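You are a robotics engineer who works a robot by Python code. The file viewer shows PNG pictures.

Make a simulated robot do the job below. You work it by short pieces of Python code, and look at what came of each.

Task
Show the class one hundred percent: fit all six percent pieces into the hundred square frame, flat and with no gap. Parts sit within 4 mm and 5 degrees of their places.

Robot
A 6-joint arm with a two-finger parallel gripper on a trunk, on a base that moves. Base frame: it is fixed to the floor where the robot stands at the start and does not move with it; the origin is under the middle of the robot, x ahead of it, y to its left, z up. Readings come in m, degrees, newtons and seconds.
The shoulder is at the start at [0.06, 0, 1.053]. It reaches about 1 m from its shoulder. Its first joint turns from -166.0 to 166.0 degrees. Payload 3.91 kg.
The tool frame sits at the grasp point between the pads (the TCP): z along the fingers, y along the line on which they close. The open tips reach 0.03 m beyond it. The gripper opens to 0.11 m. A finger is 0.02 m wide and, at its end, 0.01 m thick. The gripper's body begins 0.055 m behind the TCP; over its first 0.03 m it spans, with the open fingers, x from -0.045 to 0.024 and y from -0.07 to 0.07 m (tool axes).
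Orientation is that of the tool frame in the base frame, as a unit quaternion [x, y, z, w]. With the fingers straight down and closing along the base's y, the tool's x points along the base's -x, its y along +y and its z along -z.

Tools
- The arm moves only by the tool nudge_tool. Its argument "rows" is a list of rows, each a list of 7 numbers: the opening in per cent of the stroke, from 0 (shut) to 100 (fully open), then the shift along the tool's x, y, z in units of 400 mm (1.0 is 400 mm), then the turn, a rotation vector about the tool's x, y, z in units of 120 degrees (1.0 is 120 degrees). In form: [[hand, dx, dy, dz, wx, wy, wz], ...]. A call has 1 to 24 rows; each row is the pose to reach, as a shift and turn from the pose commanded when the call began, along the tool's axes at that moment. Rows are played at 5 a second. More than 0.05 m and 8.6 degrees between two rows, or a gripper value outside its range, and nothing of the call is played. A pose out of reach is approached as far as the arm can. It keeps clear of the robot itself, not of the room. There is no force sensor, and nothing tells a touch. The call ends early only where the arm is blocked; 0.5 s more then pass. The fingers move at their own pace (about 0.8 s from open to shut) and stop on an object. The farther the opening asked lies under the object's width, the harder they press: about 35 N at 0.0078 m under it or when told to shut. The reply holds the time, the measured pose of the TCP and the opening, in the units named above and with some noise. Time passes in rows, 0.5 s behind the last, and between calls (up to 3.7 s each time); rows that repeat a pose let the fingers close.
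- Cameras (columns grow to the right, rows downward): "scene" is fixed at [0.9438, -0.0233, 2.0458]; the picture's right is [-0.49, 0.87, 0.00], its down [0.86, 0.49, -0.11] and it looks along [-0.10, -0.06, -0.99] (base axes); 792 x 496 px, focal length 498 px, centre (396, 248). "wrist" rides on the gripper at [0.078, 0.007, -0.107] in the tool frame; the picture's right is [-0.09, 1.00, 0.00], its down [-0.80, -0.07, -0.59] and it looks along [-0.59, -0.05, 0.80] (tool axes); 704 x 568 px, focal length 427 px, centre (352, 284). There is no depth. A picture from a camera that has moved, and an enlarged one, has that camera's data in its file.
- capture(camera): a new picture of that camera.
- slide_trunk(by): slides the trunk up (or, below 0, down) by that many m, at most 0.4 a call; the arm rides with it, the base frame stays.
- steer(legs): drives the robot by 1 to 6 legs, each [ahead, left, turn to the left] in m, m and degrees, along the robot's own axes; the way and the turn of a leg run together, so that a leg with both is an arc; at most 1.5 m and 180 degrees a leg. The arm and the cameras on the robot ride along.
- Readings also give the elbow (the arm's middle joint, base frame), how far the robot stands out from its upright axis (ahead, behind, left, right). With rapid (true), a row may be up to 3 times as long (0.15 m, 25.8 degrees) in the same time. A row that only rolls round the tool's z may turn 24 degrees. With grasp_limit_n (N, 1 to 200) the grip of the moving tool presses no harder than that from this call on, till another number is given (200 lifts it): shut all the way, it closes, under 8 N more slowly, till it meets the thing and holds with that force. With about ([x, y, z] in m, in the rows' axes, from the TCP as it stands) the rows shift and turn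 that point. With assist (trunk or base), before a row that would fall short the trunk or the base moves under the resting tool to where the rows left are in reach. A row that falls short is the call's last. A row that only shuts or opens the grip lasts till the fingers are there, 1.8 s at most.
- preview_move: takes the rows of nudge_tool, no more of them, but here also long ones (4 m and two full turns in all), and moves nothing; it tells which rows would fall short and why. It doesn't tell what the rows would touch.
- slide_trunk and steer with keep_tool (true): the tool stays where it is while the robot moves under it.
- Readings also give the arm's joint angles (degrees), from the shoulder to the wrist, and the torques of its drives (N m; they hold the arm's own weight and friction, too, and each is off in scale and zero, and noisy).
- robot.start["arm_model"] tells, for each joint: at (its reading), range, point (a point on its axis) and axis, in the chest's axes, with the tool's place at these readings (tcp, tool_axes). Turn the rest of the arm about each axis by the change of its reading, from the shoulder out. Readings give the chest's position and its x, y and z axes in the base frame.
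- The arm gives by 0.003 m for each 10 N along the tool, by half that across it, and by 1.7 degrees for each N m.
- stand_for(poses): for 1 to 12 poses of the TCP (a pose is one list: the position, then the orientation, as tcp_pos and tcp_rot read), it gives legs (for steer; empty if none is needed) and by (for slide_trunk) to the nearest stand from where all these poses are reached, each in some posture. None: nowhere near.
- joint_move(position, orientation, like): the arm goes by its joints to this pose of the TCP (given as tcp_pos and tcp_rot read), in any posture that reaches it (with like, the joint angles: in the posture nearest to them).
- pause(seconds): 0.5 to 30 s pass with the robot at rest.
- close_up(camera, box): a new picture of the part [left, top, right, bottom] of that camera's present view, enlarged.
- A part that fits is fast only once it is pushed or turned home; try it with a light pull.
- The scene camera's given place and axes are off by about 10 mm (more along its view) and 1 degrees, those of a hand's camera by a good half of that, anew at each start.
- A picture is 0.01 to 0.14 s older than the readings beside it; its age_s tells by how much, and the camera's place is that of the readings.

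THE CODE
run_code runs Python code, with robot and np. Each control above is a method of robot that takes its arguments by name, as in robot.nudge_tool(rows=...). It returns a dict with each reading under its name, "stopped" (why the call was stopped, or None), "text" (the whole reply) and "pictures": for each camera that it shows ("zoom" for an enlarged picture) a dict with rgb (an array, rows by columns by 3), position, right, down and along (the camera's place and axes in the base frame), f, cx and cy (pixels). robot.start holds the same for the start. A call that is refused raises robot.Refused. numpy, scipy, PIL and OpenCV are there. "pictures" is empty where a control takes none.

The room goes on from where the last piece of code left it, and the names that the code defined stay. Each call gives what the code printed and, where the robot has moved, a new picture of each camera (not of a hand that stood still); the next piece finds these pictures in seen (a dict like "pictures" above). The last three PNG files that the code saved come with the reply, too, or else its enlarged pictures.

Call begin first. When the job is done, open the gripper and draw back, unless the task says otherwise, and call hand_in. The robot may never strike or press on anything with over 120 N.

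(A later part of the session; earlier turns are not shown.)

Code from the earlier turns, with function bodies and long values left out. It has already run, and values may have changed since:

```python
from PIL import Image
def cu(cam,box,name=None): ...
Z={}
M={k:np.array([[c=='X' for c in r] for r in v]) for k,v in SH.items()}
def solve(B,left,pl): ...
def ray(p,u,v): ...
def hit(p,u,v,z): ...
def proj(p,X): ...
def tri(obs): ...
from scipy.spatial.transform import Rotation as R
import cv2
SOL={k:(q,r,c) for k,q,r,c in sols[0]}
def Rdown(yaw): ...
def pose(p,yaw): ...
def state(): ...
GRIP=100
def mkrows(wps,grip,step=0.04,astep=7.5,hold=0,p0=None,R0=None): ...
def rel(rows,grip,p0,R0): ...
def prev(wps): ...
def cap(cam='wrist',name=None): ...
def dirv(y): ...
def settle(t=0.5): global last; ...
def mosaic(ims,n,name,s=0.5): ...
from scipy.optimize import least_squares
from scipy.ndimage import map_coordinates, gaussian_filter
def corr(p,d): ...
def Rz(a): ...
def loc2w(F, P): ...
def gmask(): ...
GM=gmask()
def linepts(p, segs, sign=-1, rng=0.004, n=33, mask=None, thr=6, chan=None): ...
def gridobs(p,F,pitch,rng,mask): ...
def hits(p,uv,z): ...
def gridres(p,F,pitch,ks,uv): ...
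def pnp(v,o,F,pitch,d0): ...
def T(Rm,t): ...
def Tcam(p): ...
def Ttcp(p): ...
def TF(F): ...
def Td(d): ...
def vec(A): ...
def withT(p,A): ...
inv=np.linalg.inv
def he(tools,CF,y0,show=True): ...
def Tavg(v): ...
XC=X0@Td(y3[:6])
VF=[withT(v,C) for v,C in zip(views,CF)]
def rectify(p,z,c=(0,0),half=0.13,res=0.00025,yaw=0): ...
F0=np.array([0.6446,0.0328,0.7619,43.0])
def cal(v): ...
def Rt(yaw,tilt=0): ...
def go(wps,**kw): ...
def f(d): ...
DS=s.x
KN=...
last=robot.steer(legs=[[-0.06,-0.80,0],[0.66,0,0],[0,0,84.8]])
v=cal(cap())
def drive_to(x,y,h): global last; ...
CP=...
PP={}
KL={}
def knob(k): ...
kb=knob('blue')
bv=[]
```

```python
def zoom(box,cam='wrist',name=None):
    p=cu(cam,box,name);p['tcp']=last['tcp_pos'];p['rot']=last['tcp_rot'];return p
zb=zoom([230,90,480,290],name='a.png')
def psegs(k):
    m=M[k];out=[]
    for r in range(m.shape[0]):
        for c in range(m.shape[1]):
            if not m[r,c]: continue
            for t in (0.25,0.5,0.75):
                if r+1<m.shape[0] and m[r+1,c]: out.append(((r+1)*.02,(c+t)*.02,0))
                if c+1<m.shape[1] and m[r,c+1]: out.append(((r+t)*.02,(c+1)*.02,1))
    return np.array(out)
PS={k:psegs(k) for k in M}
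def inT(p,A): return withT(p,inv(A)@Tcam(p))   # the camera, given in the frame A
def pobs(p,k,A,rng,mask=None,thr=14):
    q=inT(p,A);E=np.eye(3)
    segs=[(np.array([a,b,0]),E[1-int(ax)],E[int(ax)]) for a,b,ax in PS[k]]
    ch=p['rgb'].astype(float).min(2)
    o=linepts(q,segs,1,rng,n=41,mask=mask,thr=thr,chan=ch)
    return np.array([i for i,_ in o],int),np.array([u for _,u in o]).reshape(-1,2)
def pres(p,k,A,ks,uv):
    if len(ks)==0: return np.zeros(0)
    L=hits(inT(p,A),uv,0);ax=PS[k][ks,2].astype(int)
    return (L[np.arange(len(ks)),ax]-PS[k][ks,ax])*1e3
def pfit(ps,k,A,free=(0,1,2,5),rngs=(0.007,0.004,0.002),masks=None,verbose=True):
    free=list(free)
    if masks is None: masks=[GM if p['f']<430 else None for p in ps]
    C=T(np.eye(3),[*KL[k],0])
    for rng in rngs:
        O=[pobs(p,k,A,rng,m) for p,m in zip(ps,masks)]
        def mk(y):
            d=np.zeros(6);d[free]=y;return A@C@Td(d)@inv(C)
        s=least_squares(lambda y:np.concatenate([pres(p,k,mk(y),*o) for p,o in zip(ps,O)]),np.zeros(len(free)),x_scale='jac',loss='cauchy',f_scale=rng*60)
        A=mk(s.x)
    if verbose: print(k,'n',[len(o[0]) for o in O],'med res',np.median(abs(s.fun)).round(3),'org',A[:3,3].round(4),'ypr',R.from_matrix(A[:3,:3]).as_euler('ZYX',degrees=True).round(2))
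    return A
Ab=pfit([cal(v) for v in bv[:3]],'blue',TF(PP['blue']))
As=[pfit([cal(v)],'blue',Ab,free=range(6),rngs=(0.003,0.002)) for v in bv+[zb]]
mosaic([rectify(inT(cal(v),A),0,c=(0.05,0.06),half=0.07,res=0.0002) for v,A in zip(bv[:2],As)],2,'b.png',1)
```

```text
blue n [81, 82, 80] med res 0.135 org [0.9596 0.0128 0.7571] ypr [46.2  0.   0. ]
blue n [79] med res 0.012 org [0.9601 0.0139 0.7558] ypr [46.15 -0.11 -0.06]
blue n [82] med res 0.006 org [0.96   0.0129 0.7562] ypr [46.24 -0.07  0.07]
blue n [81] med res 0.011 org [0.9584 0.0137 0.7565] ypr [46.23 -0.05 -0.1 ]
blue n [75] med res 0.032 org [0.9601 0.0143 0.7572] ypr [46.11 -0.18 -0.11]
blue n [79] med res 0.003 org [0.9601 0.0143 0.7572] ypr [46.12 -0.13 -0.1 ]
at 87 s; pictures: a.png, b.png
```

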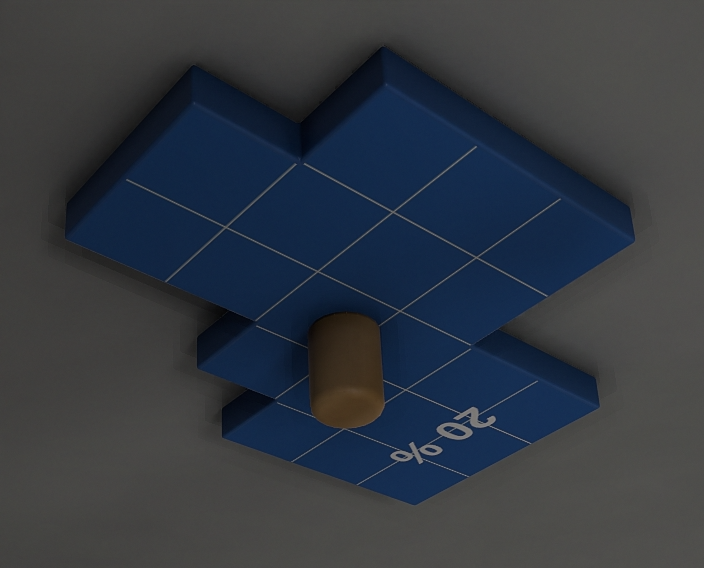

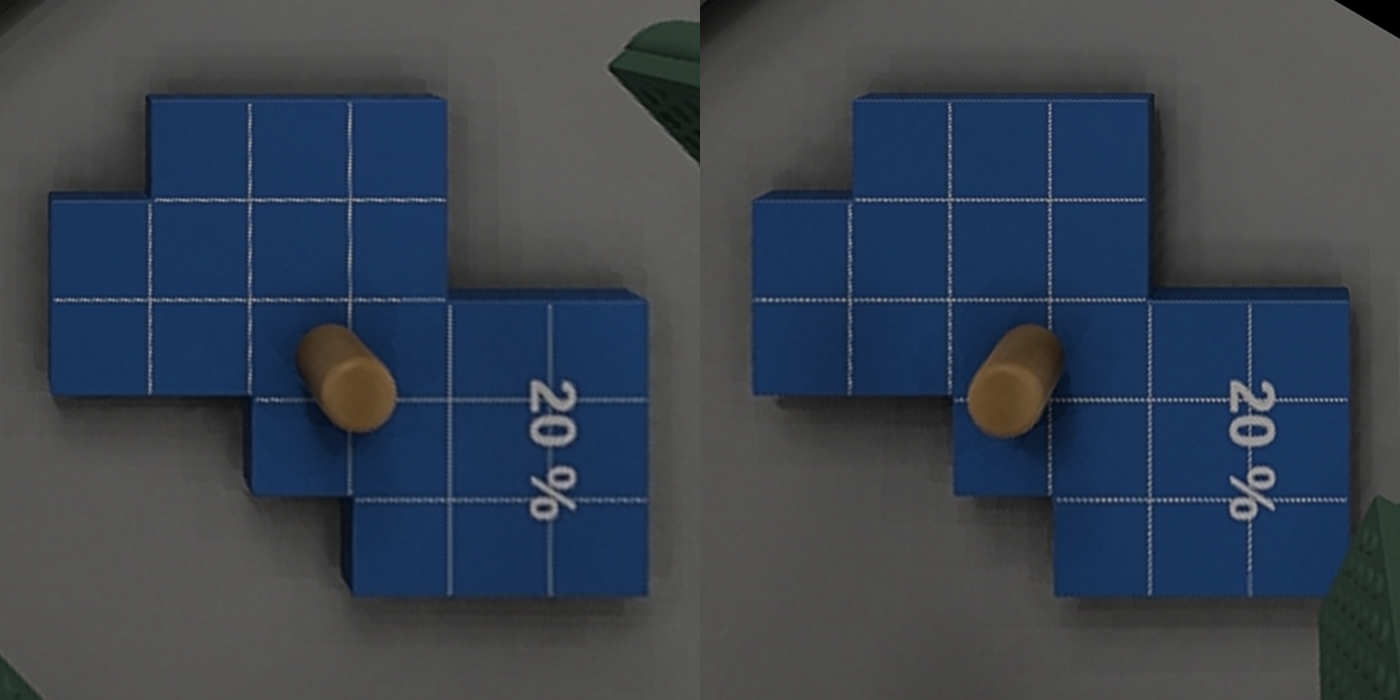

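```python
q=inT(cal(zb),As[-1])
def zat(q,xy,u,v):
    d=ray(q,u,v);o=q['position'];t=((np.array(xy)-o[:2])@d[:2])/(d[:2]@d[:2]);X=o+t*d;return (X*1e3).round(2)
print(zat(q,(0.0205,0.0005),385,46),zat(q,(0.0205,0.0005),385,83))
print(zat(q,(0.0595,0.0005),194,65),zat(q,(0.0595,0.0005),195,101))
print(zat(q,(0.0005,0.0205),631,206),zat(q,(0.0005,0.0205),636,240))
print(zat(q,(0.0995,0.1195),415,505),zat(q,(0.0595,0.0395+.001),65,238))
qs=[inT(cal(v),A) for v,A in zip(bv,As)]
t0=np.array([0.05-0.07+397*.0002,0.06-0.07+359*.0002,0]);t1=np.array([0.05-0.07+400*.0002,0.06-0.07+306*.0002,0])
X,e=tri([(qs[0],*proj(qs[0],t0)),(qs[1],*proj(qs[1],t1)),(q,348,405)]);print(X*1e3,e)
print('knob dia',(384-309)/q['f']*((X-[0,0,.008]-q['position'])@q['along']))
go([(np.r_[kb[:2]-0.05*dirv(90),0.86],Rt(90,15)),(np.r_[kb[:2]-0.06*dirv(90),0.90],Rt(90,0))])
ko=knob('orange')
for tilt in (10,15,20):
    print(tilt);prev([([1.1,0.0,0.9],Rt(70,tilt)),(np.r_[ko[:2]-0.03*dirv(70),0.86],Rt(70,tilt)),(np.r_[ko[:2]-0.03*np.sin(np.radians(tilt))*dirv(70),0.79],Rt(70,tilt))])
```

```text
[-0.05 20.74 -7.97] [ 0.31 20.52 -0.79]
[ 47.79  18.39 -42.07] [ 47.62  18.58 -33.2 ]
[-26.25  36.73  31.47] [-26.13  36.69  36.84]
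[ 99.31 119.69  -0.35] [ 75.29   8.1  -14.6 ]
[52.16024636 56.14745496 16.17639524] [array([ 0.3, -0.5]), array([ 0.3, -0.1]), array([-1.3,  0.9])]
knob dia 0.014316544363109189
at [0.9529 0.0241 0.9004] err mm [-1.6 -4.4  0.4] rot err [ 1.05 -0.57 -0.49] w 0.1099 j [-11.5, 57.2, 0.0, 63.0, -0.8, 58.7, 7.5]
10
every row is in reach
15
every row is in reach
20
every row is in reach
at 88 s; pictures: scene, wrist
```

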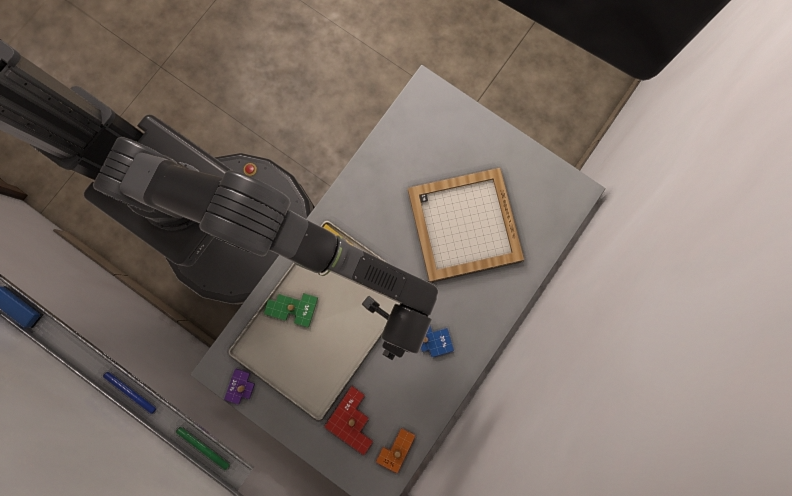

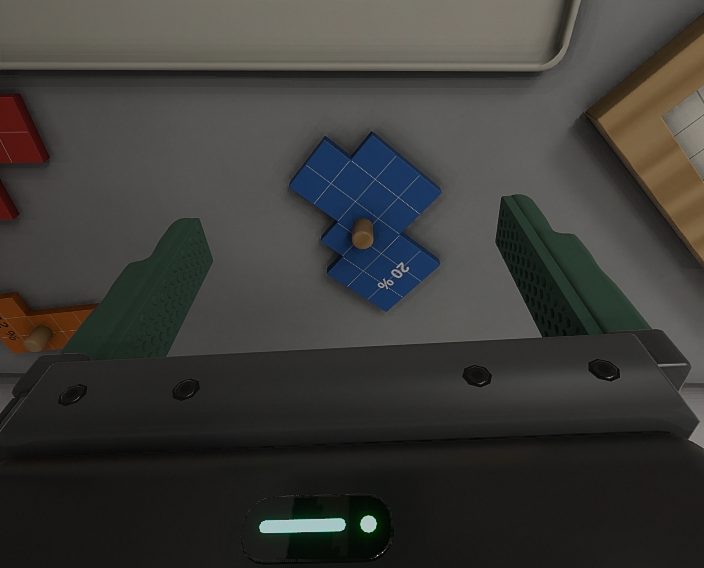

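```python
KL['blue']=np.array([0.0521,0.0561])
def hull(m,p,pts,val=0,dil=3):
    pts=np.array(pts,float)
    if ((pts-p['position'])@p['along']).min()<0.005: return
    uv=np.clip(proj(p,pts),-20000,20000).astype(np.int32)
    h=cv2.convexHull(uv);cv2.fillConvexPoly(m,h,val);cv2.polylines(m,[h],True,val,2*dil+1)
def handmask(p,w):
    q=withT(p,XC);m=np.ones(p['rgb'].shape[:2],np.uint8)
    for s in (-1,1):
        hull(m,q,[(x,s*(w/2+y),z) for x in(-.0115,.0115) for y,z in((-.001,.031),(.012,.031),(-.001,.0),(.0165,.0))])
        hull(m,q,[(x,s*(w/2+y),z) for x in(-.0125,.0125) for y,z in((-.001,.004),(.021,.004),(-.001,-.055),(.028,-.055))])
    b=np.array([(0,365),(45,350),(660,326),(704,345),(704,568),(0,568)],float)
    b=(b-[352,284])*p['f']/427.1+[p['cx'],p['cy']]
    cv2.fillPoly(m,[b.astype(np.int32)],0)
    return m
def snap(box=None,name=None):
    p=cap() if box is None else zoom(box)
    p['w']=last['grip_width'];p['mask']=handmask(p,p['w'])
    if name: Image.fromarray(p['rgb']).save(name)
    return p
def showmask(p,m,name):
    im=p['rgb'].copy();im[m==0]=im[m==0]//2+np.array([60,0,0],np.uint8);Image.fromarray(im).save(name)
def tipto(tip,Rr): return np.array(tip)-Rr.apply([0,0,0.03])
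Ro=Rt(70,10)
go([([1.1,0.0,0.9],Ro),(tipto(np.r_[ko[:2]-0.01*dirv(70),0.82],Ro),Ro)],grip=36);settle()
v=snap();showmask(v,v['mask'],'a.png')
Ao=pfit([cal(v)],'orange',TF(PP['orange']),masks=[v['mask']])
Ao6=pfit([cal(v)],'orange',Ao,free=range(6),rngs=(0.003,0.002),masks=[v['mask']])
Image.fromarray(rectify(inT(cal(v),Ao6),0.016,c=KL['orange'],half=0.035,res=0.0001)).save('b.png')
```

```text
at [1.2223 0.1543 0.8473] err mm [ 0.5  1.5 -2.2] rot err [-0.41  0.18  0.06] w 0.0395 j [9.2, 82.2, 0.0, 18.0, -1.1, 70.2, 5.9]
orange n [37] med res 0.033 org [1.176  0.1255 0.7566] ypr [3.59 0.   0.  ]
orange n [37] med res 0.016 org [1.1758 0.126  0.7562] ypr [ 3.26 -0.53 -0.73]
at 91 s; pictures: scene, wrist, a.png, b.png
```

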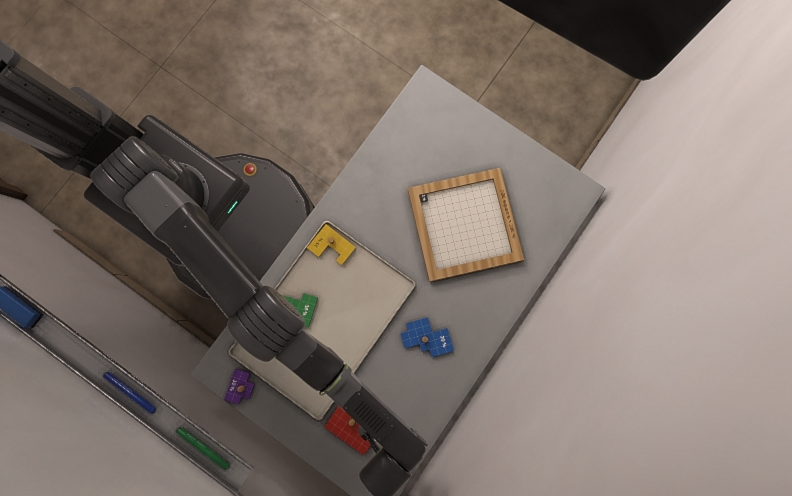

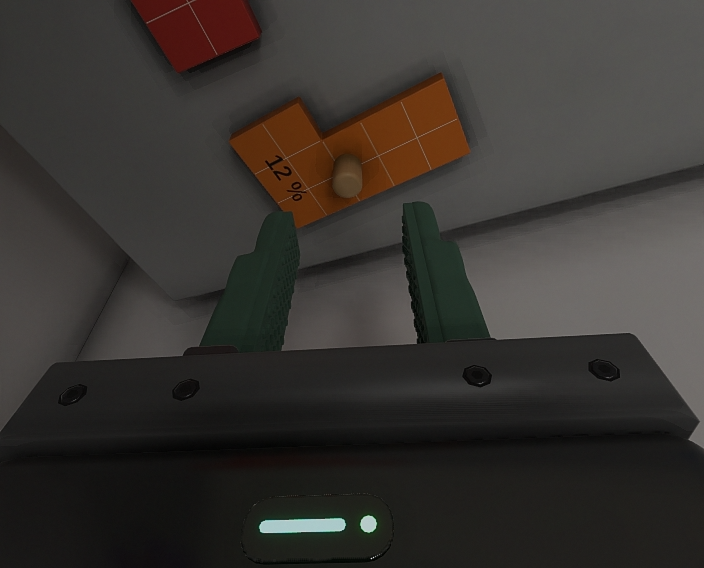

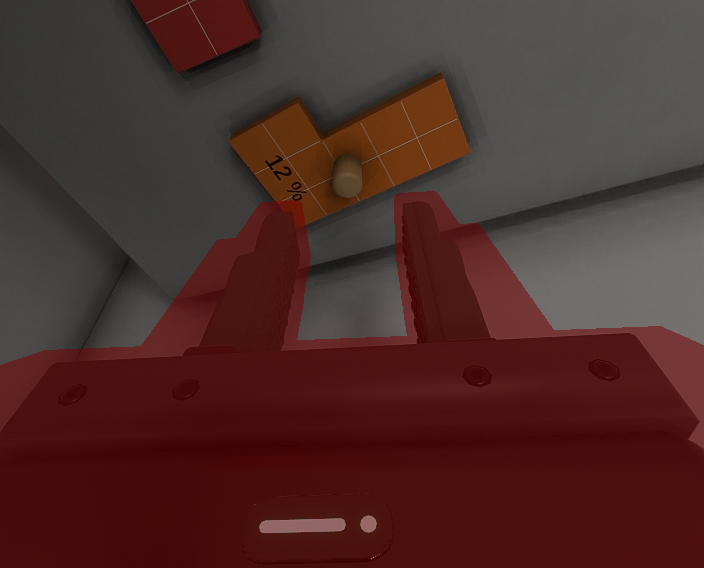

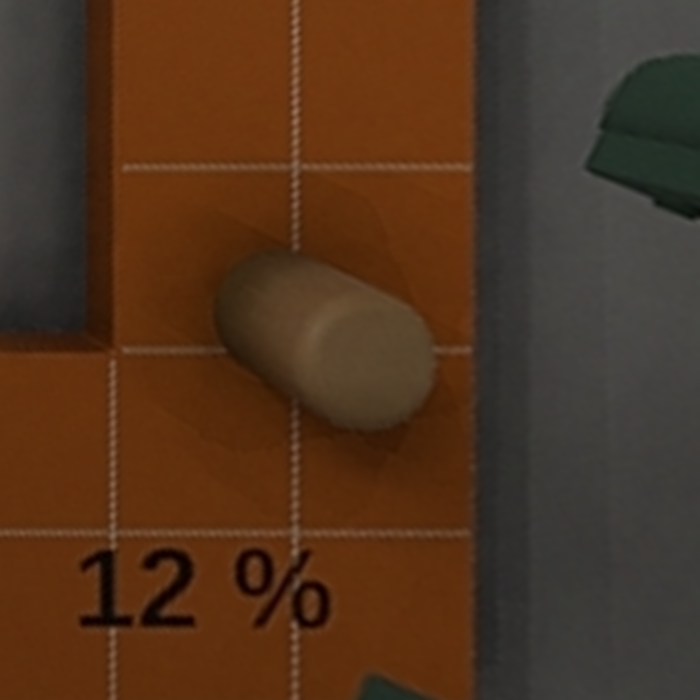

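```python
KL['orange']=np.array([0.0556,0.0379])
def ap(A,P): return np.asarray(P,float)@A[:3,:3].T+A[:3,3]
def knob_in_tool(v,k,A):
    # piece pose in the tool frame straight from the picture
    q=withT(v,XC)
    return pfit([q],k,inv(Tavg(v))@A,free=range(6),rngs=(0.004,0.002),masks=[v['mask']],verbose=False)
kw=ap(Ao,[*KL['orange'],0.010])
tip=kw+Ro.apply([0,0,0.0055])
go([(tipto(tip+[0,0,0.02],Ro),Ro)],step=0.015);settle()
v=snap();G=knob_in_tool(v,'orange',Ao);print('knob mid in tool',(ap(G,[*KL['orange'],0.010])*1e3).round(1),'normal',G[:3,2].round(4))
Ao=pfit([cal(v)],'orange',Ao,masks=[v['mask']])
kw=ap(Ao,[*KL['orange'],0.010]);tip=kw+Ro.apply([0,0,0.0055])
go([(tipto(tip,Ro),Ro)],step=0.008);settle()
v=snap();G=knob_in_tool(v,'orange',Ao);print('knob mid in tool',(ap(G,[*KL['orange'],0.010])*1e3).round(1),'normal',G[:3,2].round(4))
z=snap([230,120,480,320],'a.png')
```

```text
at [1.2273 0.1616 0.8096] err mm [-0.3 -1.2 -1.1] rot err [ 0.21 -0.07 -0.19] w 0.0395 j [9.5, 87.0, 0.0, 13.2, -1.1, 69.5, 6.1]
knob mid in tool [ 3.6  1.3 42.9] normal [-0.1814  0.0104 -0.9834]
orange n [32] med res 0.03 org [1.1747 0.1252 0.7568] ypr [3.57 0.   0.  ]
at [1.2263 0.1623 0.7924] err mm [-0.1 -0.2  1.5] rot err [-0.03  0.02  0.22] w 0.0395 j [9.4, 89.0, 0.0, 11.8, -1.0, 69.1, 5.6]
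knob mid in tool [ 0.6  0.3 24.6] normal [-0.1767  0.0087 -0.9842]
at 95 s; pictures: scene, wrist, a.png
```

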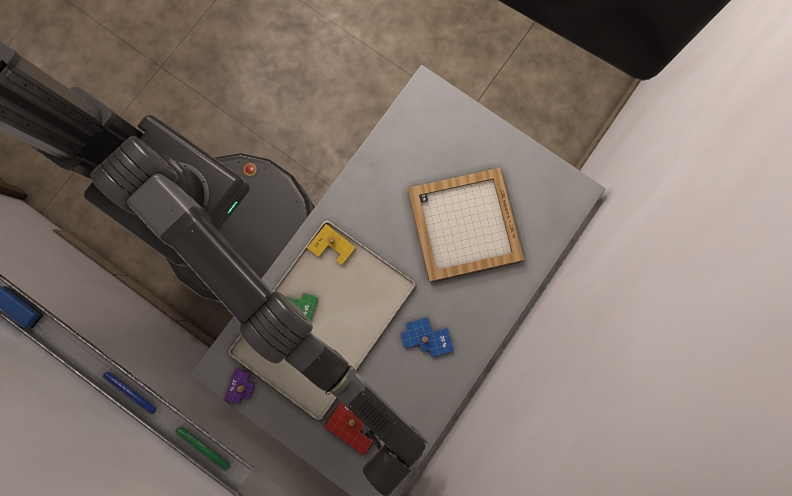

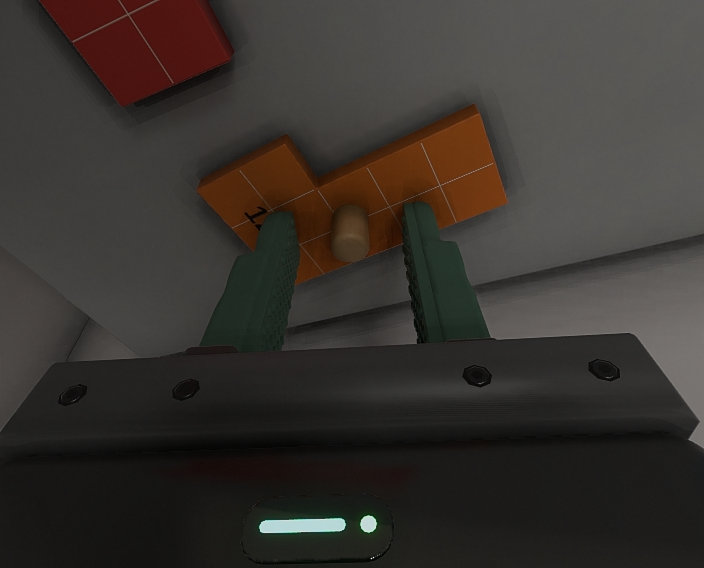

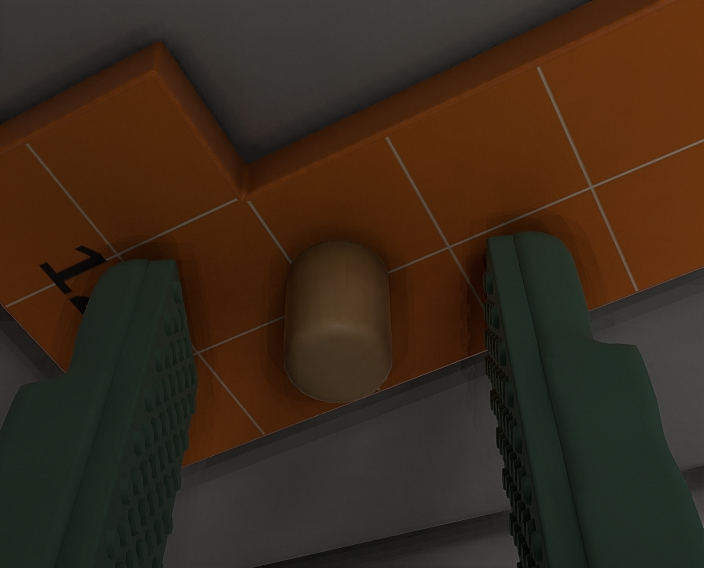

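```python
def grip(g,n=2,**kw):
    global last,GRIP
    GRIP=g;last=robot.nudge_tool(rows=[[g,0,0,0,0,0,0]]*n,**kw);print('grip',last['grip_width'],last['stopped'])
def inhand(k,G,box=(150,60,560,345),name=None,rngs=(0.004,0.002,0.001)):
    z=snap(list(box),name)
    G=pfit([withT(z,XC)],k,G,free=range(6),rngs=rngs,masks=[z['mask']])
    print('  knob mid in tool',(ap(G,[*KL[k],0.010])*1e3).round(2),'normal',G[:3,2].round(4))
    return G
grip(0,3,grasp_limit_n=25)
G1=inhand('orange',G)
p,Rr=state();go([(p+[-0.002,-0.005,0.03],Rr)],step=0.008);settle()
G2=inhand('orange',G1,name='a.png')
```

```text
grip 0.0129 None
orange n [22] med res 0.012 org [0.0574 0.0362 0.0248] ypr [-112.82   -3.56  170.67]
  knob mid in tool [-0.19 -0.05 24.59] normal [-0.1733  0.0064 -0.9849]
at [1.2242 0.1575 0.8226] err mm [-0.3  0.3  0.2] rot err [0. 0. 0.] w 0.0129 j [9.4, 85.2, 0.0, 15.2, -0.9, 69.7, 5.6]
orange n [22] med res 0.012 org [0.0574 0.0362 0.0248] ypr [-112.82   -3.57  170.65]
  knob mid in tool [-0.19 -0.05 24.6 ] normal [-0.1736  0.0063 -0.9848]
at 99 s; pictures: scene, wrist, a.png
```

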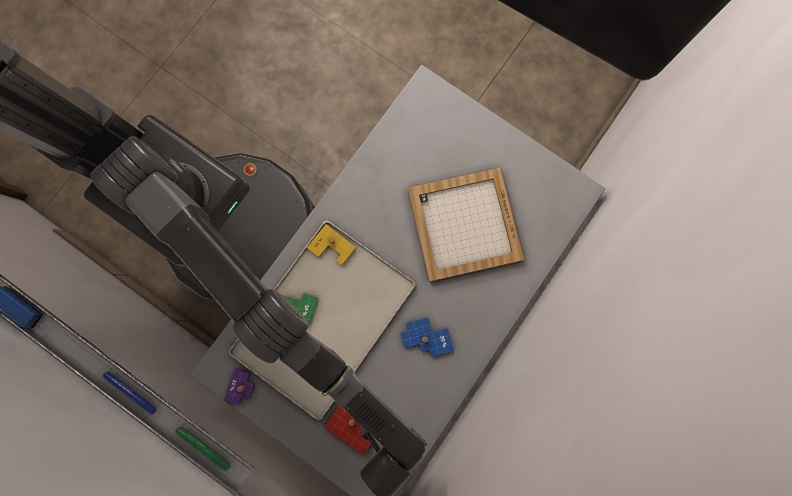

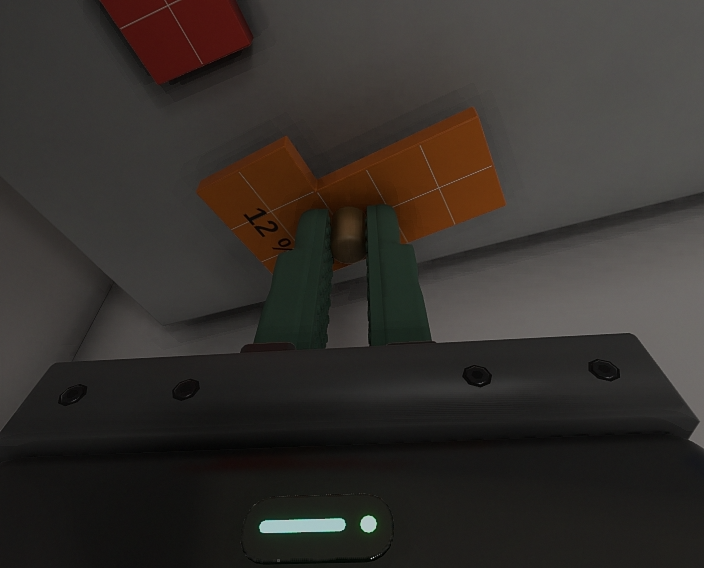

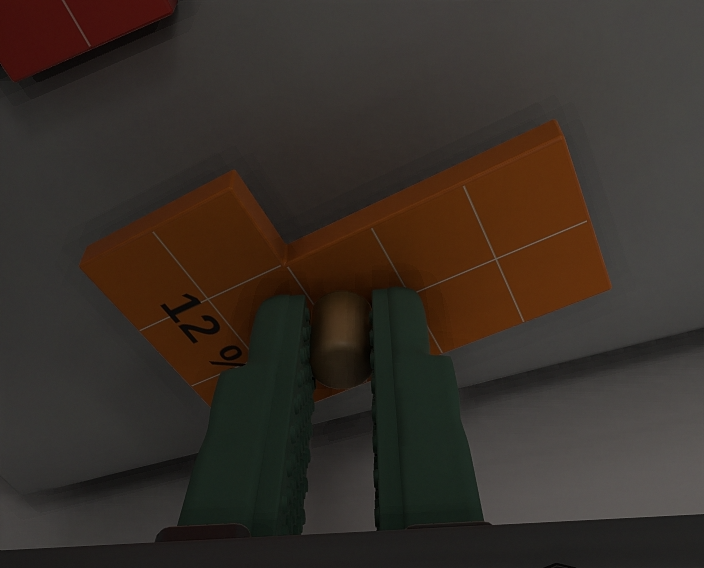

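```python
TH=0.008
def target(k):
    q,r,c=SOL[k];h,w=M[k].shape
    A=T(Rz(90*q),[0,0,0]);cs=ap(A,[[0,0,0],[h*.02,w*.02,0]]).min(0)
    A[:3,3]=[r*.02-.1-cs[0],c*.02-.1-cs[1],TH];return A
TG={k:target(k) for k in M}
AF=TF(F0)
def A2p(A): return A[:3,3].copy(),R.from_matrix(A[:3,:3])
def up(z,x=0,y=0): return T(np.eye(3),[x,y,z])
def piecemask(m,p,k,A,dil=3,body=True,knob=True):
    if body:
        for r,c in np.argwhere(M[k]):
            hull(m,p,ap(A,[((r+a)*.02,(c+b)*.02,z) for a in(0,1) for b in(0,1) for z in(0,-TH)]),dil=dil)
    if knob:
        hull(m,p,ap(A,[(KL[k][0]+.008*np.cos(t),KL[k][1]+.008*np.sin(t),z) for t in np.arange(0,6.28,.5) for z in(0,.018)]),dil=dil)
PLACED={}
G=G2;held='orange'
hov=AF@up(0.03)@TG[held]@inv(G)
p,Rr=state();ph,Rh=A2p(hov)
wps=[([1.17,0.08,0.88],Rr),(np.r_[ph[:2],0.88],Rh),(ph,Rh)]
prev(wps)
go(wps,step=0.03,astep=5);settle()
G=inhand(held,G)
v=snap(name='a.png')
```

```text
every row is in reach
at [0.7349 0.0437 0.8332] err mm [-0.4  0.1 -0.9] rot err [ 0.08  0.17 -0.12] w 0.0129 j [-32.1, 70.1, 0.0, 49.8, -11.3, 61.3, 103.0]
orange n [22] med res 0.012 org [0.0574 0.0362 0.0248] ypr [-112.84   -3.59  170.64]
  knob mid in tool [-0.2  -0.05 24.63] normal [-0.1738  0.0061 -0.9848]
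at 105 s; pictures: scene, wrist, a.png
```

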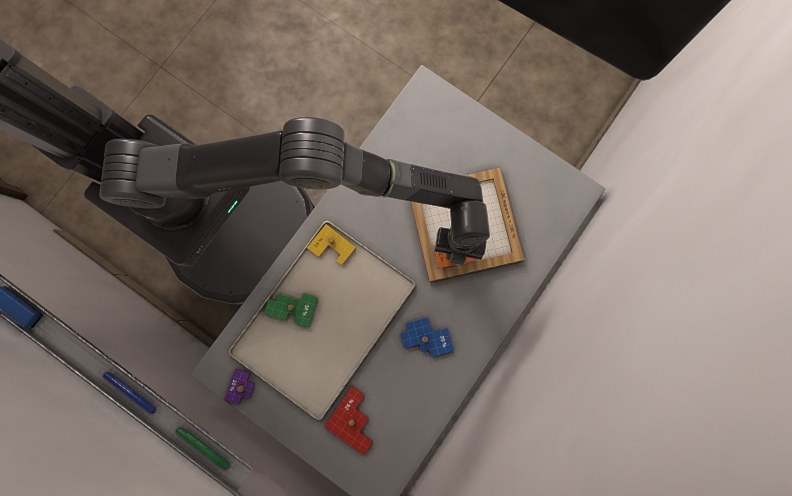

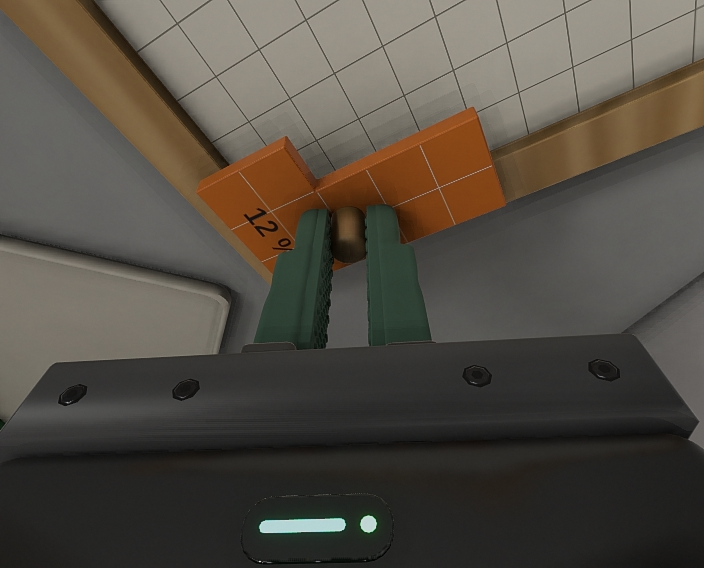

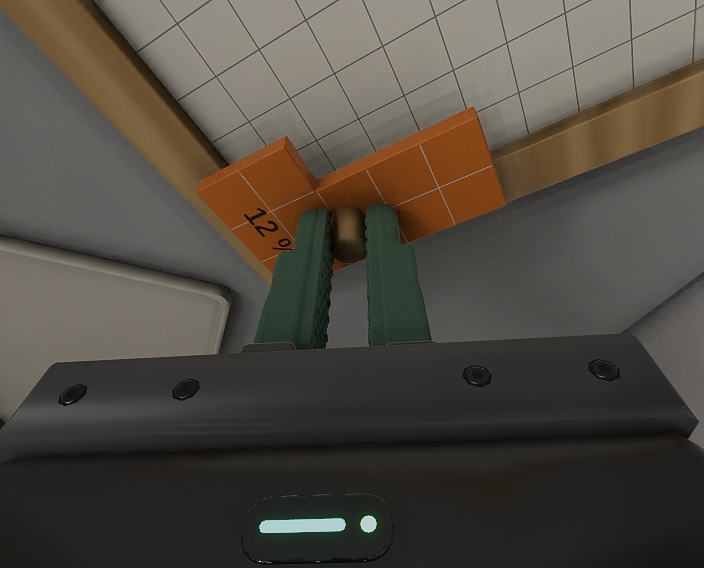

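```python
GA2=[];
for i in range(1,10):
    for j in range(10):
        for t in (0.3,0.7):
            GA2.append(((i-5)*.02,(j+t-5)*.02,0));GA2.append(((j+t-5)*.02,(i-5)*.02,1))
PS['floor']=np.array(GA2)
def fobs(q,rng,mask):
    E=np.eye(3)
    segs=[(np.array([a,b,0]),E[1-int(ax)],E[int(ax)]) for a,b,ax in PS['floor']]
    o=linepts(q,segs,-1,rng,n=41,mask=mask,thr=8)
    return np.array([i for i,_ in o],int),np.array([u for _,u in o]).reshape(-1,2)
def floc(vs,H,G=None,held=None,rngs=(0.005,0.0025,0.0015),verbose=True,use=None):
    qs=[withT(v,XC) for v in vs]
    for rng in rngs:
        terms=[]
        for v,q in zip(vs,qs):
            m=v['mask'].copy()
            if held: piecemask(m,q,held,G)
            for k,A in PLACED.items(): piecemask(m,q,k,H@A,body=False)
            for k,A in PLACED.items():
                if use is None or k in use: terms.append((q,k,A,pobs(q,k,H@A,rng,m)))
            for k,A in PLACED.items(): piecemask(m,q,k,H@A,knob=False)
            hull(m,q,ap(H,[(a,b,z) for a in(-.1,-.08) for b in(-.1,-.08) for z in(0,TH)]))
            terms.append((q,'floor',np.eye(4),fobs(inT(q,H),rng,m)))
        f=lambda y:np.concatenate([pres(q,k,H@Td(y)@A,*o) for q,k,A,o in terms])
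        s=least_squares(f,np.zeros(6),x_scale='jac',loss='cauchy',f_scale=rng*50)
        H=H@Td(s.x)
    if verbose: print('  floc n',{k:sum(len(o[0]) for _,kk,_,o in terms if kk==k) for k in ['floor']+list(PLACED)},'med',np.median(abs(s.fun)).round(3))
    return H
def outline(k):
    m=np.pad(M[k],1);out=[]
    for r in range(m.shape[0]-1):
        for c in range(m.shape[1]-1):
            if m[r:r+2,c:c+2].sum() in(1,3): out.append((r*.02,c*.02,0))
    return np.array(out)
def report(k,P,goal=None):
    goal=TG[k] if goal is None else goal
    c=[*KL[k],0];d=(ap(P,c)-ap(goal,c))*1e3
    rv=np.degrees(R.from_matrix(P[:3,:3]@goal[:3,:3].T).as_rotvec())
    e=(ap(P,outline(k))-ap(goal,outline(k)))*1e3
    print('  %s offset mm'%k,d.round(2),'rot',rv.round(2),'max corner xy',abs(e[:,:2]).max().round(2),'z range',e[:,2].min().round(2),e[:,2].max().round(2))
    return d,rv,e
H=floc([v],inv(Tavg(v))@AF,G,held)
print('frame in world',vec(Tavg(v)@H).round(4))
report(held,inv(H)@G)
za=snap([0,0,300,240]);zb=snap([460,0,704,200])
def prof(z,H,ax,sg,span,zz):
    q=inT(withT(z,XC),H);ns=np.arange(0.096,0.106,0.0002);ts=np.linspace(*span,30)
    P=np.zeros((len(ts),len(ns),3));P[...,ax]=sg*ns[None];P[...,1-ax]=ts[:,None];P[...,2]=zz
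    uv=proj(q,P);g=map_coordinates(z['rgb'].astype(float)[...,2],[uv[...,1]-.5,uv[...,0]-.5],order=1).mean(0)
    d=abs(np.gradient(g));i=np.argmax(d);w=d[max(i-3,0):i+4];return (w*ns[max(i-3,0):i+4]).sum()/w.sum()*1e3,g.round(0)
print(prof(za,H,1,-1,(0.005,0.035),0)[0],prof(zb,H,0,1,(0.02,0.05),0)[0])
mosaic([za['rgb'],zb['rgb']],2,'a.png',1)
```

```text
floc n {'floor': 74} med 0.005
frame in world [ 0.6446  0.032   0.7618 -0.0006 -0.0006  0.7519]
  orange offset mm [ 1.23  0.98 27.9 ] rot [ 0.26  0.05 -0.11] max corner xy 1.34 z range 27.67 28.17
99.52886980672506 99.50670610205326
at 105 s; pictures: a.png
```

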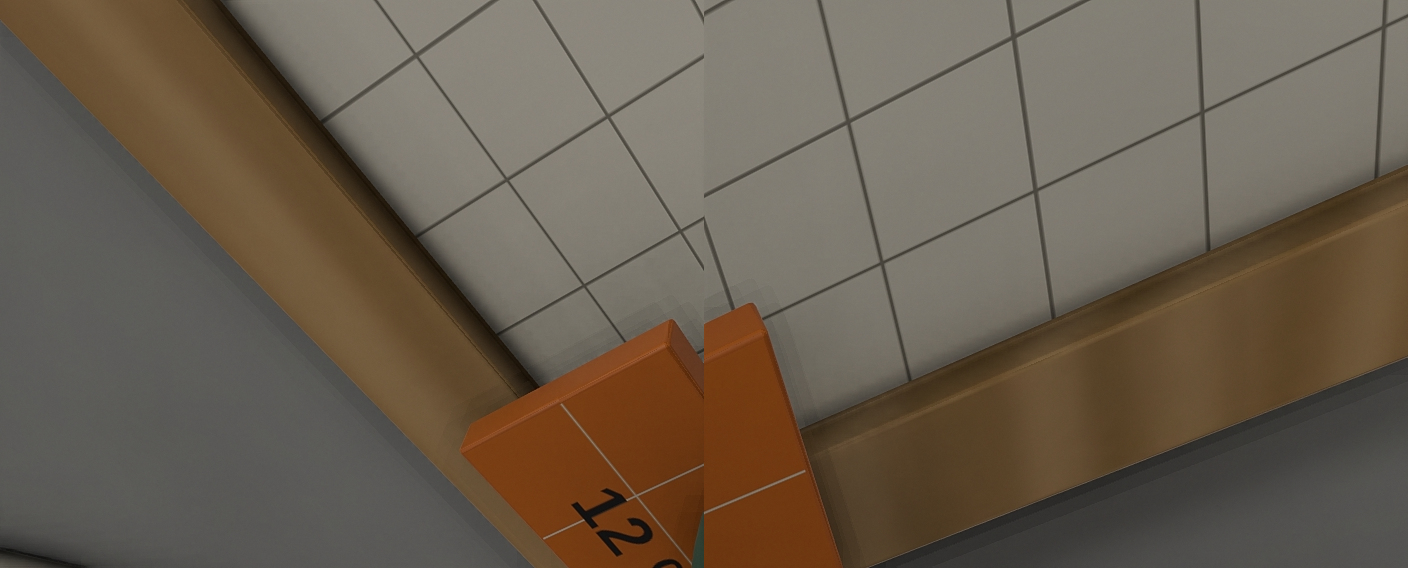

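```python
dat=[]
for vi,q in enumerate(VF):
    g0=q['rgb'].astype(float)[...,2]
    for ax in(0,1):
        for sg in(-1,1):
            us=[];tt=[]
            for t0 in np.arange(-0.07,0.091,0.02):
                ns=np.arange(0.093,0.105,0.0001);ts=t0+np.linspace(-.006,.006,13)
                P=np.zeros((len(ts),len(ns),3));P[...,ax]=sg*ns[None];P[...,1-ax]=ts[:,None]
                uv=proj(q,P)
                if uv.min()<3 or uv[...,0].max()>700 or uv[...,1].max()>560 or not GM[uv[...,1].astype(int),uv[...,0].astype(int)].all(): continue
                g=map_coordinates(g0,[uv[...,1]-.5,uv[...,0]-.5],order=1).mean(0)
                d=-np.gradient(g);i=np.argmax(d);sl=slice(max(i-6,0),i+7);w=np.clip(d[sl]-d[i]*.3,0,None)
                us.append((w*ns[sl]).sum()/w.sum()*1e3)
            if len(us)>2:
                u=np.median(us);dat.append(((u/1e3-sg*q['position'][ax])/q['position'][2],u,ax,sg,vi,np.std(us)))
for d in sorted(dat): print(np.round(d,3))
```

```text
[-0.09  99.384  1.    -1.     4.     0.009]
[-0.038 99.502  0.     1.     7.     0.041]
[-0.023 99.487  1.    -1.     3.     0.012]
[ 0.057 99.734  1.     1.     0.     0.013]
[ 0.078 99.683  0.    -1.     0.     0.013]
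[ 0.079 99.655  0.    -1.     3.     0.018]
[ 0.129 99.883  1.     1.     7.     0.042]
[ 0.207 99.713  1.     1.     1.     0.019]
[ 0.247 99.742  0.    -1.     1.     0.001]
[ 0.262 99.62   0.     1.     5.     0.088]
[ 0.263 99.534  0.     1.     9.     0.044]
[ 0.303 99.56   1.    -1.     5.     0.028]
[ 0.317 99.551  0.     1.     6.     0.038]
[ 0.333 99.532  1.    -1.     9.     0.013]
[ 0.356 99.868  1.     1.     5.     0.043]
[ 0.367 99.544  1.    -1.     2.     0.021]
[ 0.376 99.59   1.    -1.     8.     0.042]
[ 0.437 99.495  0.     1.     4.     0.02 ]
[ 0.468 99.73   0.    -1.     9.     0.019]
[ 0.496 99.764  1.     1.     2.     0.009]
[ 0.505 99.752  0.    -1.     4.     0.014]
[ 0.546 99.754  0.    -1.     6.     0.008]
[ 0.576 99.651  1.    -1.     7.     0.01 ]
[ 0.583 99.567  0.     1.     3.     0.042]
[ 0.586 99.68   0.     1.     0.     0.198]
[ 0.607 99.628  1.    -1.     0.     0.026]
[ 0.615 99.778  1.     1.     8.     0.126]
[ 0.685 99.891  1.     1.     3.     0.038]
[ 0.699 99.546  0.     1.     1.     0.449]
[ 0.739 99.623  1.    -1.     1.     0.015]
[ 0.742 99.773  0.    -1.     7.     0.011]
[ 0.811 99.416  0.     1.     2.     0.13 ]
[ 0.831 99.72   1.    -1.     6.     0.137]
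at 105 s; pictures: none, as the robot has not moved
```

```python
def look(verbose=True,gin=True):
    global H,G,v,AF
    if gin and held:
        z=snap([130,30,580,345]);G=pfit([withT(z,XC)],held,G,free=range(6),rngs=(0.003,0.001),masks=[z['mask']],verbose=False)
    v=snap()
    H=floc([v],inv(Tavg(v))@AF,G,held,verbose=verbose)
    AF=Tavg(v)@H
    if held:
        P=inv(H)@G;report(held,P);return P
def relmove(D,step=0.004,astep=2,hold=2,**kw):
    global last
    d=vec(D);n=max(1,int(np.ceil(max(np.linalg.norm(d[:3])/step,np.degrees(np.linalg.norm(d[3:]))/astep))))
    rows=[[GRIP]+list(map(float,d[:3]*i/n/0.4))+list(map(float,np.degrees(d[3:])*i/n/120)) for i in list(range(1,n+1))+[n]*hold]
    last=robot.nudge_tool(rows=rows,**kw)
    if last['stopped']: print('STOPPED',last['stopped'])
    settle()
def servo(dz,dx=0,dy=0,step=0.004,goal=None):
    goal=TG[held] if goal is None else goal
    relmove(H@up(dz,dx,dy)@goal@inv(G),step=step)
    return look(False)
look()
servo(0.010);servo(0.010);servo(0.010)
servo(0.010,-0.0003,0.0003);servo(0.010,-0.001,0.001)
z=snap([380,80,520,220],'a.png')
q=inT(withT(z,XC),G)
Image.fromarray(rectify(q,0,c=(0.012,0.04),half=0.03,res=0.00006)).save('b.png')
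```

```text
floc n {'floor': 74} med 0.006
  orange offset mm [ 1.23  0.98 27.86] rot [ 0.28  0.1  -0.11] max corner xy 1.34 z range 27.61 28.16
  orange offset mm [ 1.24  0.52 10.76] rot [ 0.09 -0.39 -0.11] max corner xy 1.35 z range 10.43 10.99
  orange offset mm [-0.62 -0.41  9.62] rot [-0.37  0.17 -0.1 ] max corner xy 0.7 z range 9.19 10.02
  orange offset mm [ 0.24 -0.44  9.4 ] rot [ 0.07  0.11 -0.1 ] max corner xy 0.48 z range 9.3 9.5
  orange offset mm [-0.32  0.61  9.81] rot [ 0.05  0.09 -0.1 ] max corner xy 0.68 z range 9.74 9.88
  orange offset mm [-0.98  1.02  9.59] rot [-0.13 -0.38  0.41] max corner xy 1.38 z range 9.34 9.84
at 112 s; pictures: scene, wrist, a.png, b.png
```

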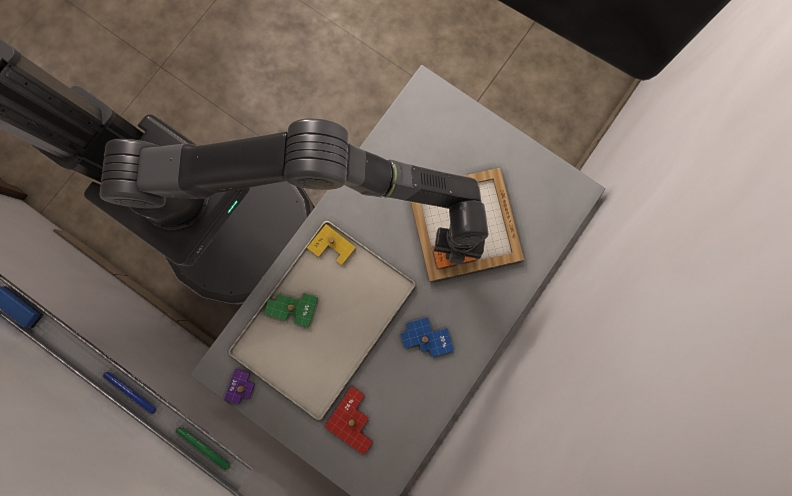

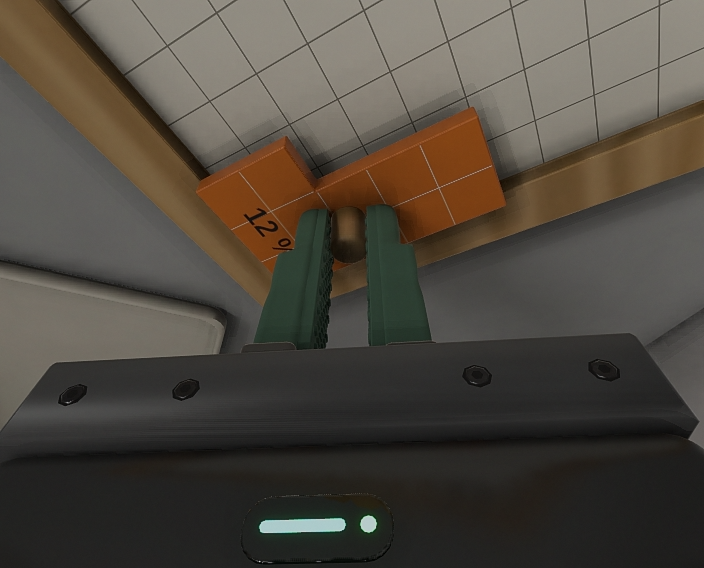

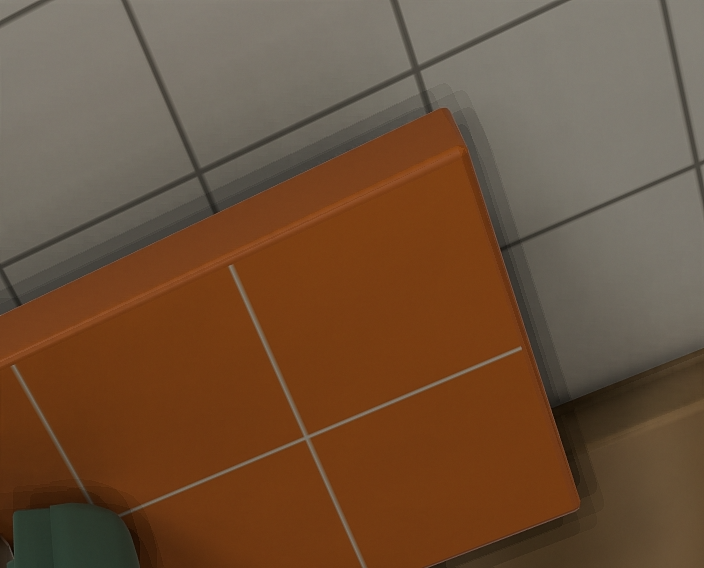

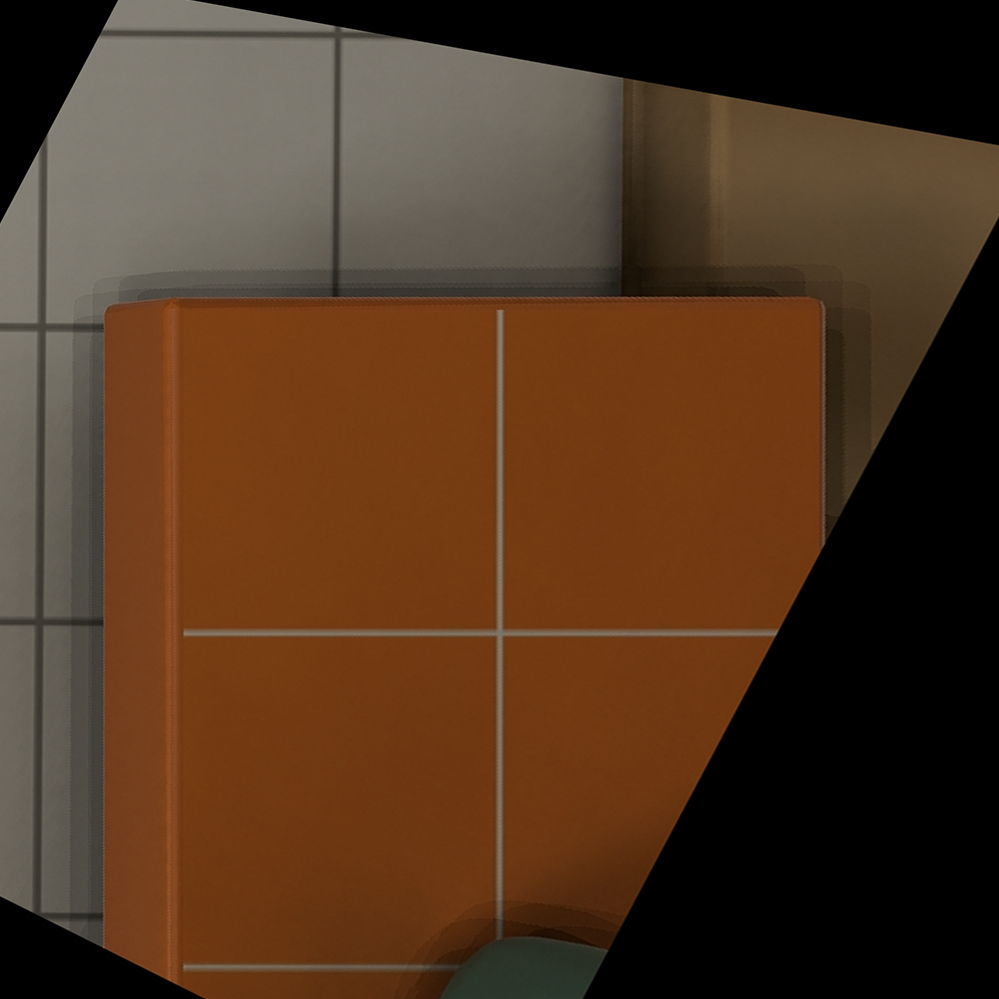

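```python
def path(offs,hold=2,**kw):
    # offs: list of (dx,dy,dz[,yaw]) in frame axes (mm, deg), about the held piece's knob, from the commanded pose
    global last
    rows=[];c=ap(G,[*KL[held],0]) if held else np.array([0,0,0.03])
    for o in list(offs)+[offs[-1]]*hold:
        rv=np.radians(o[3] if len(o)>3 else 0)*H[:3,2]
        Rm=R.from_rotvec(rv)
        t=H[:3,:3]@np.array(o[:3])*1e-3+c-Rm.apply(c)
        rows.append([GRIP]+list(map(float,t/0.4))+list(map(float,np.degrees(rv)/120)))
    last=robot.nudge_tool(rows=rows,**kw)
    if last['stopped']: print('STOPPED',last['stopped'])
    settle()
def lk(): return look(False,False)
print('zero');path([(0,0,0)]);lk()
print('zero');path([(0,0,0)]);lk()
for i in range(2): print('up/down');path([(0,0,4),(0,0,4),(0,0,2),(0,0,0)]);lk()
print('z steps')
for dz in (2,2,-1,-1,-1,-1): path([(0,0,dz)]);lk()
print('x steps')
for dx in (-.4,-.4,-.4,.4,.4,.4): path([(dx,0,0)]);lk()
print('y steps')
for dx in (.4,.4,.4,-.4,-.4,-.4): path([(0,dx,0)]);lk()
```

```text
zero
  orange offset mm [-0.98  1.04  9.63] rot [-0.13 -0.38  0.41] max corner xy 1.38 z range 9.38 9.88
zero
  orange offset mm [-0.98  1.03  9.62] rot [-0.13 -0.38  0.41] max corner xy 1.38 z range 9.38 9.87
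up/down
  orange offset mm [-0.46  1.37 10.37] rot [-0.14 -0.38  0.4 ] max corner xy 1.53 z range 10.11 10.63
up/down
  orange offset mm [-1.12  1.34 10.3 ] rot [-0.15 -0.39  0.41] max corner xy 1.51 z range 10.03 10.56
z steps
  orange offset mm [-0.5   0.33 12.11] rot [-0.14 -0.37  0.4 ] max corner xy 0.89 z range 11.86 12.37
  orange offset mm [-0.6   1.41 14.73] rot [-0.17 -0.39  0.4 ] max corner xy 1.57 z range 14.44 15.01
  orange offset mm [-0.96  0.63 13.57] rot [-0.15 -0.38  0.4 ] max corner xy 1.35 z range 13.31 13.84
  orange offset mm [-1.09  0.82 12.37] rot [-0.13 -0.37  0.4 ] max corner xy 1.49 z range 12.13 12.62
  orange offset mm [-0.27  0.8  11.25] rot [-0.15 -0.4   0.41] max corner xy 0.96 z range 10.98 11.52
  orange offset mm [-0.41  1.07 10.01] rot [-0.14 -0.39  0.41] max corner xy 1.23 z range 9.75 10.27
x steps
  orange offset mm [-1.14  1.55 10.28] rot [-0.15 -0.4   0.41] max corner xy 1.71 z range 10.01 10.56
  orange offset mm [-1.16  1.55 10.28] rot [-0.15 -0.4   0.41] max corner xy 1.71 z range 10.01 10.55
  orange offset mm [-1.52  0.77 10.09] rot [-0.13 -0.37  0.41] max corner xy 1.92 z range 9.84 10.34
  orange offset mm [-1.53  0.78 10.1 ] rot [-0.13 -0.37  0.41] max corner xy 1.93 z range 9.85 10.35
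  orange offset mm [-0.47  1.7   9.95] rot [-0.15 -0.39  0.4 ] max corner xy 1.86 z range 9.68 10.21
  orange offset mm [0.13 0.69 9.75] rot [-0.14 -0.37  0.41] max corner xy 0.85 z range 9.5 10.0
y steps
  orange offset mm [0.13 0.68 9.74] rot [-0.14 -0.36  0.41] max corner xy 0.84 z range 9.49 9.99
  orange offset mm [0.22 1.84 9.59] rot [-0.13 -0.39  0.41] max corner xy 2.0 z range 9.33 9.84
  orange offset mm [0.23 1.83 9.55] rot [-0.14 -0.38  0.41] max corner xy 1.99 z range 9.3 9.8
  orange offset mm [0.21 1.83 9.54] rot [-0.14 -0.37  0.41] max corner xy 1.99 z range 9.29 9.8
  orange offset mm [0.2  1.84 9.55] rot [-0.14 -0.38  0.41] max corner xy 2.0 z range 9.3 9.8
  orange offset mm [-0.17  1.04 10.34] rot [-0.14 -0.39  0.41] max corner xy 1.2 z range 10.08 10.6
at 140 s; pictures: scene, wrist
```

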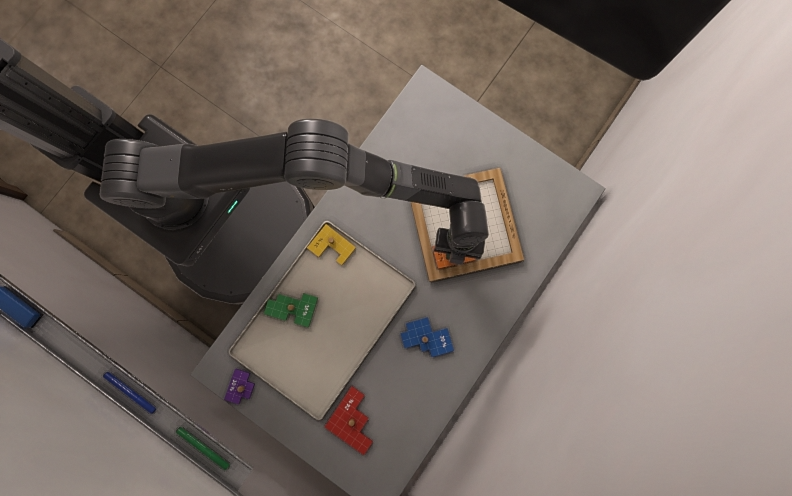

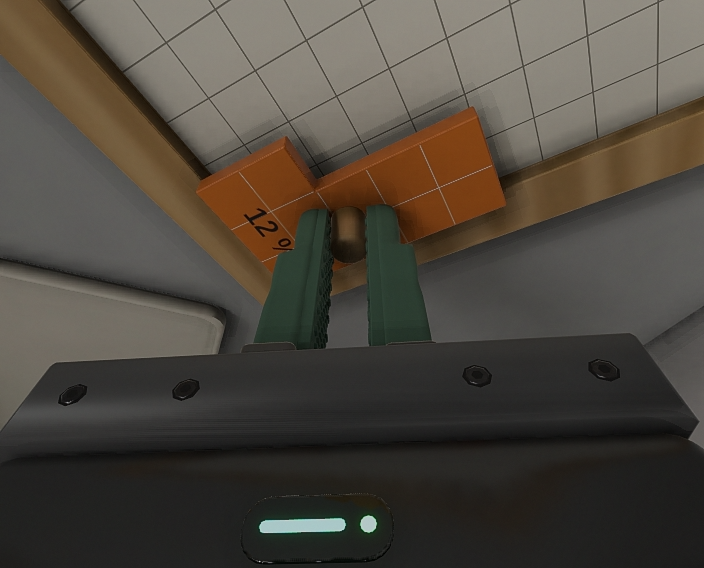

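```python
def trunk(by):
    global last
    last=robot.slide_trunk(by=float(by))
    if last['stopped']: print('STOPPED',last['stopped'])
    settle()
for by in (0.008,-0.004,-0.002,-0.001,-0.001):
    trunk(by);print(by,last['t']);lk()
print('zero row');path([(0,0,0)]);lk()
print(last['text'])
```

```text
0.008 141.3
  orange offset mm [-0.4   1.44 18.14] rot [-0.13 -0.37  0.41] max corner xy 1.6 z range 17.9 18.38
-0.004 142.6
  orange offset mm [-0.76  1.02 14.25] rot [-0.14 -0.39  0.4 ] max corner xy 1.18 z range 13.99 14.51
-0.002 143.7
  orange offset mm [-0.88  1.18 11.99] rot [-0.13 -0.39  0.41] max corner xy 1.34 z range 11.74 12.25
-0.001 145.0
  orange offset mm [-0.62  1.34 11.17] rot [-0.14 -0.37  0.41] max corner xy 1.5 z range 10.92 11.42
-0.001 146.1
  orange offset mm [-0.75  1.56 10.01] rot [-0.15 -0.4   0.41] max corner xy 1.72 z range 9.74 10.28
zero row
  orange offset mm [-0.74  1.54 10.01] rot [-0.16 -0.41  0.41] max corner xy 1.69 z range 9.73 10.29
t: 147.2
tcp_pos: [0.7319, 0.0435, 0.8141]
tcp_rot: [-0.176, 0.98, 0.019, 0.089]
grip_width: 0.0129
joint angles: [-32.5, 71.7, 0.0, 49.5, -12.1, 60.2, 103.4]
joint torques: [-0.43, -28.33, -1.93, -8.05, -0.97, -0.21, 0.15]
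elbow: [0.7758, -0.2606, 1.2343]
trunk travel left (down, up): [-0.468, 0.072]
robot x, y, heading: [0.9513, -0.6664, 85.1]
stands out: [0.744, 0.28, 0.422, 0.28]
chest position: [0.9527, -0.664, 1.0531]
chest axes: [[0.0861, 0.9963, -0.0018], [-0.9963, 0.0861, -0.0014], [-0.0012, 0.0019, 1.0]]
at 147 s; pictures: scene, wrist
```

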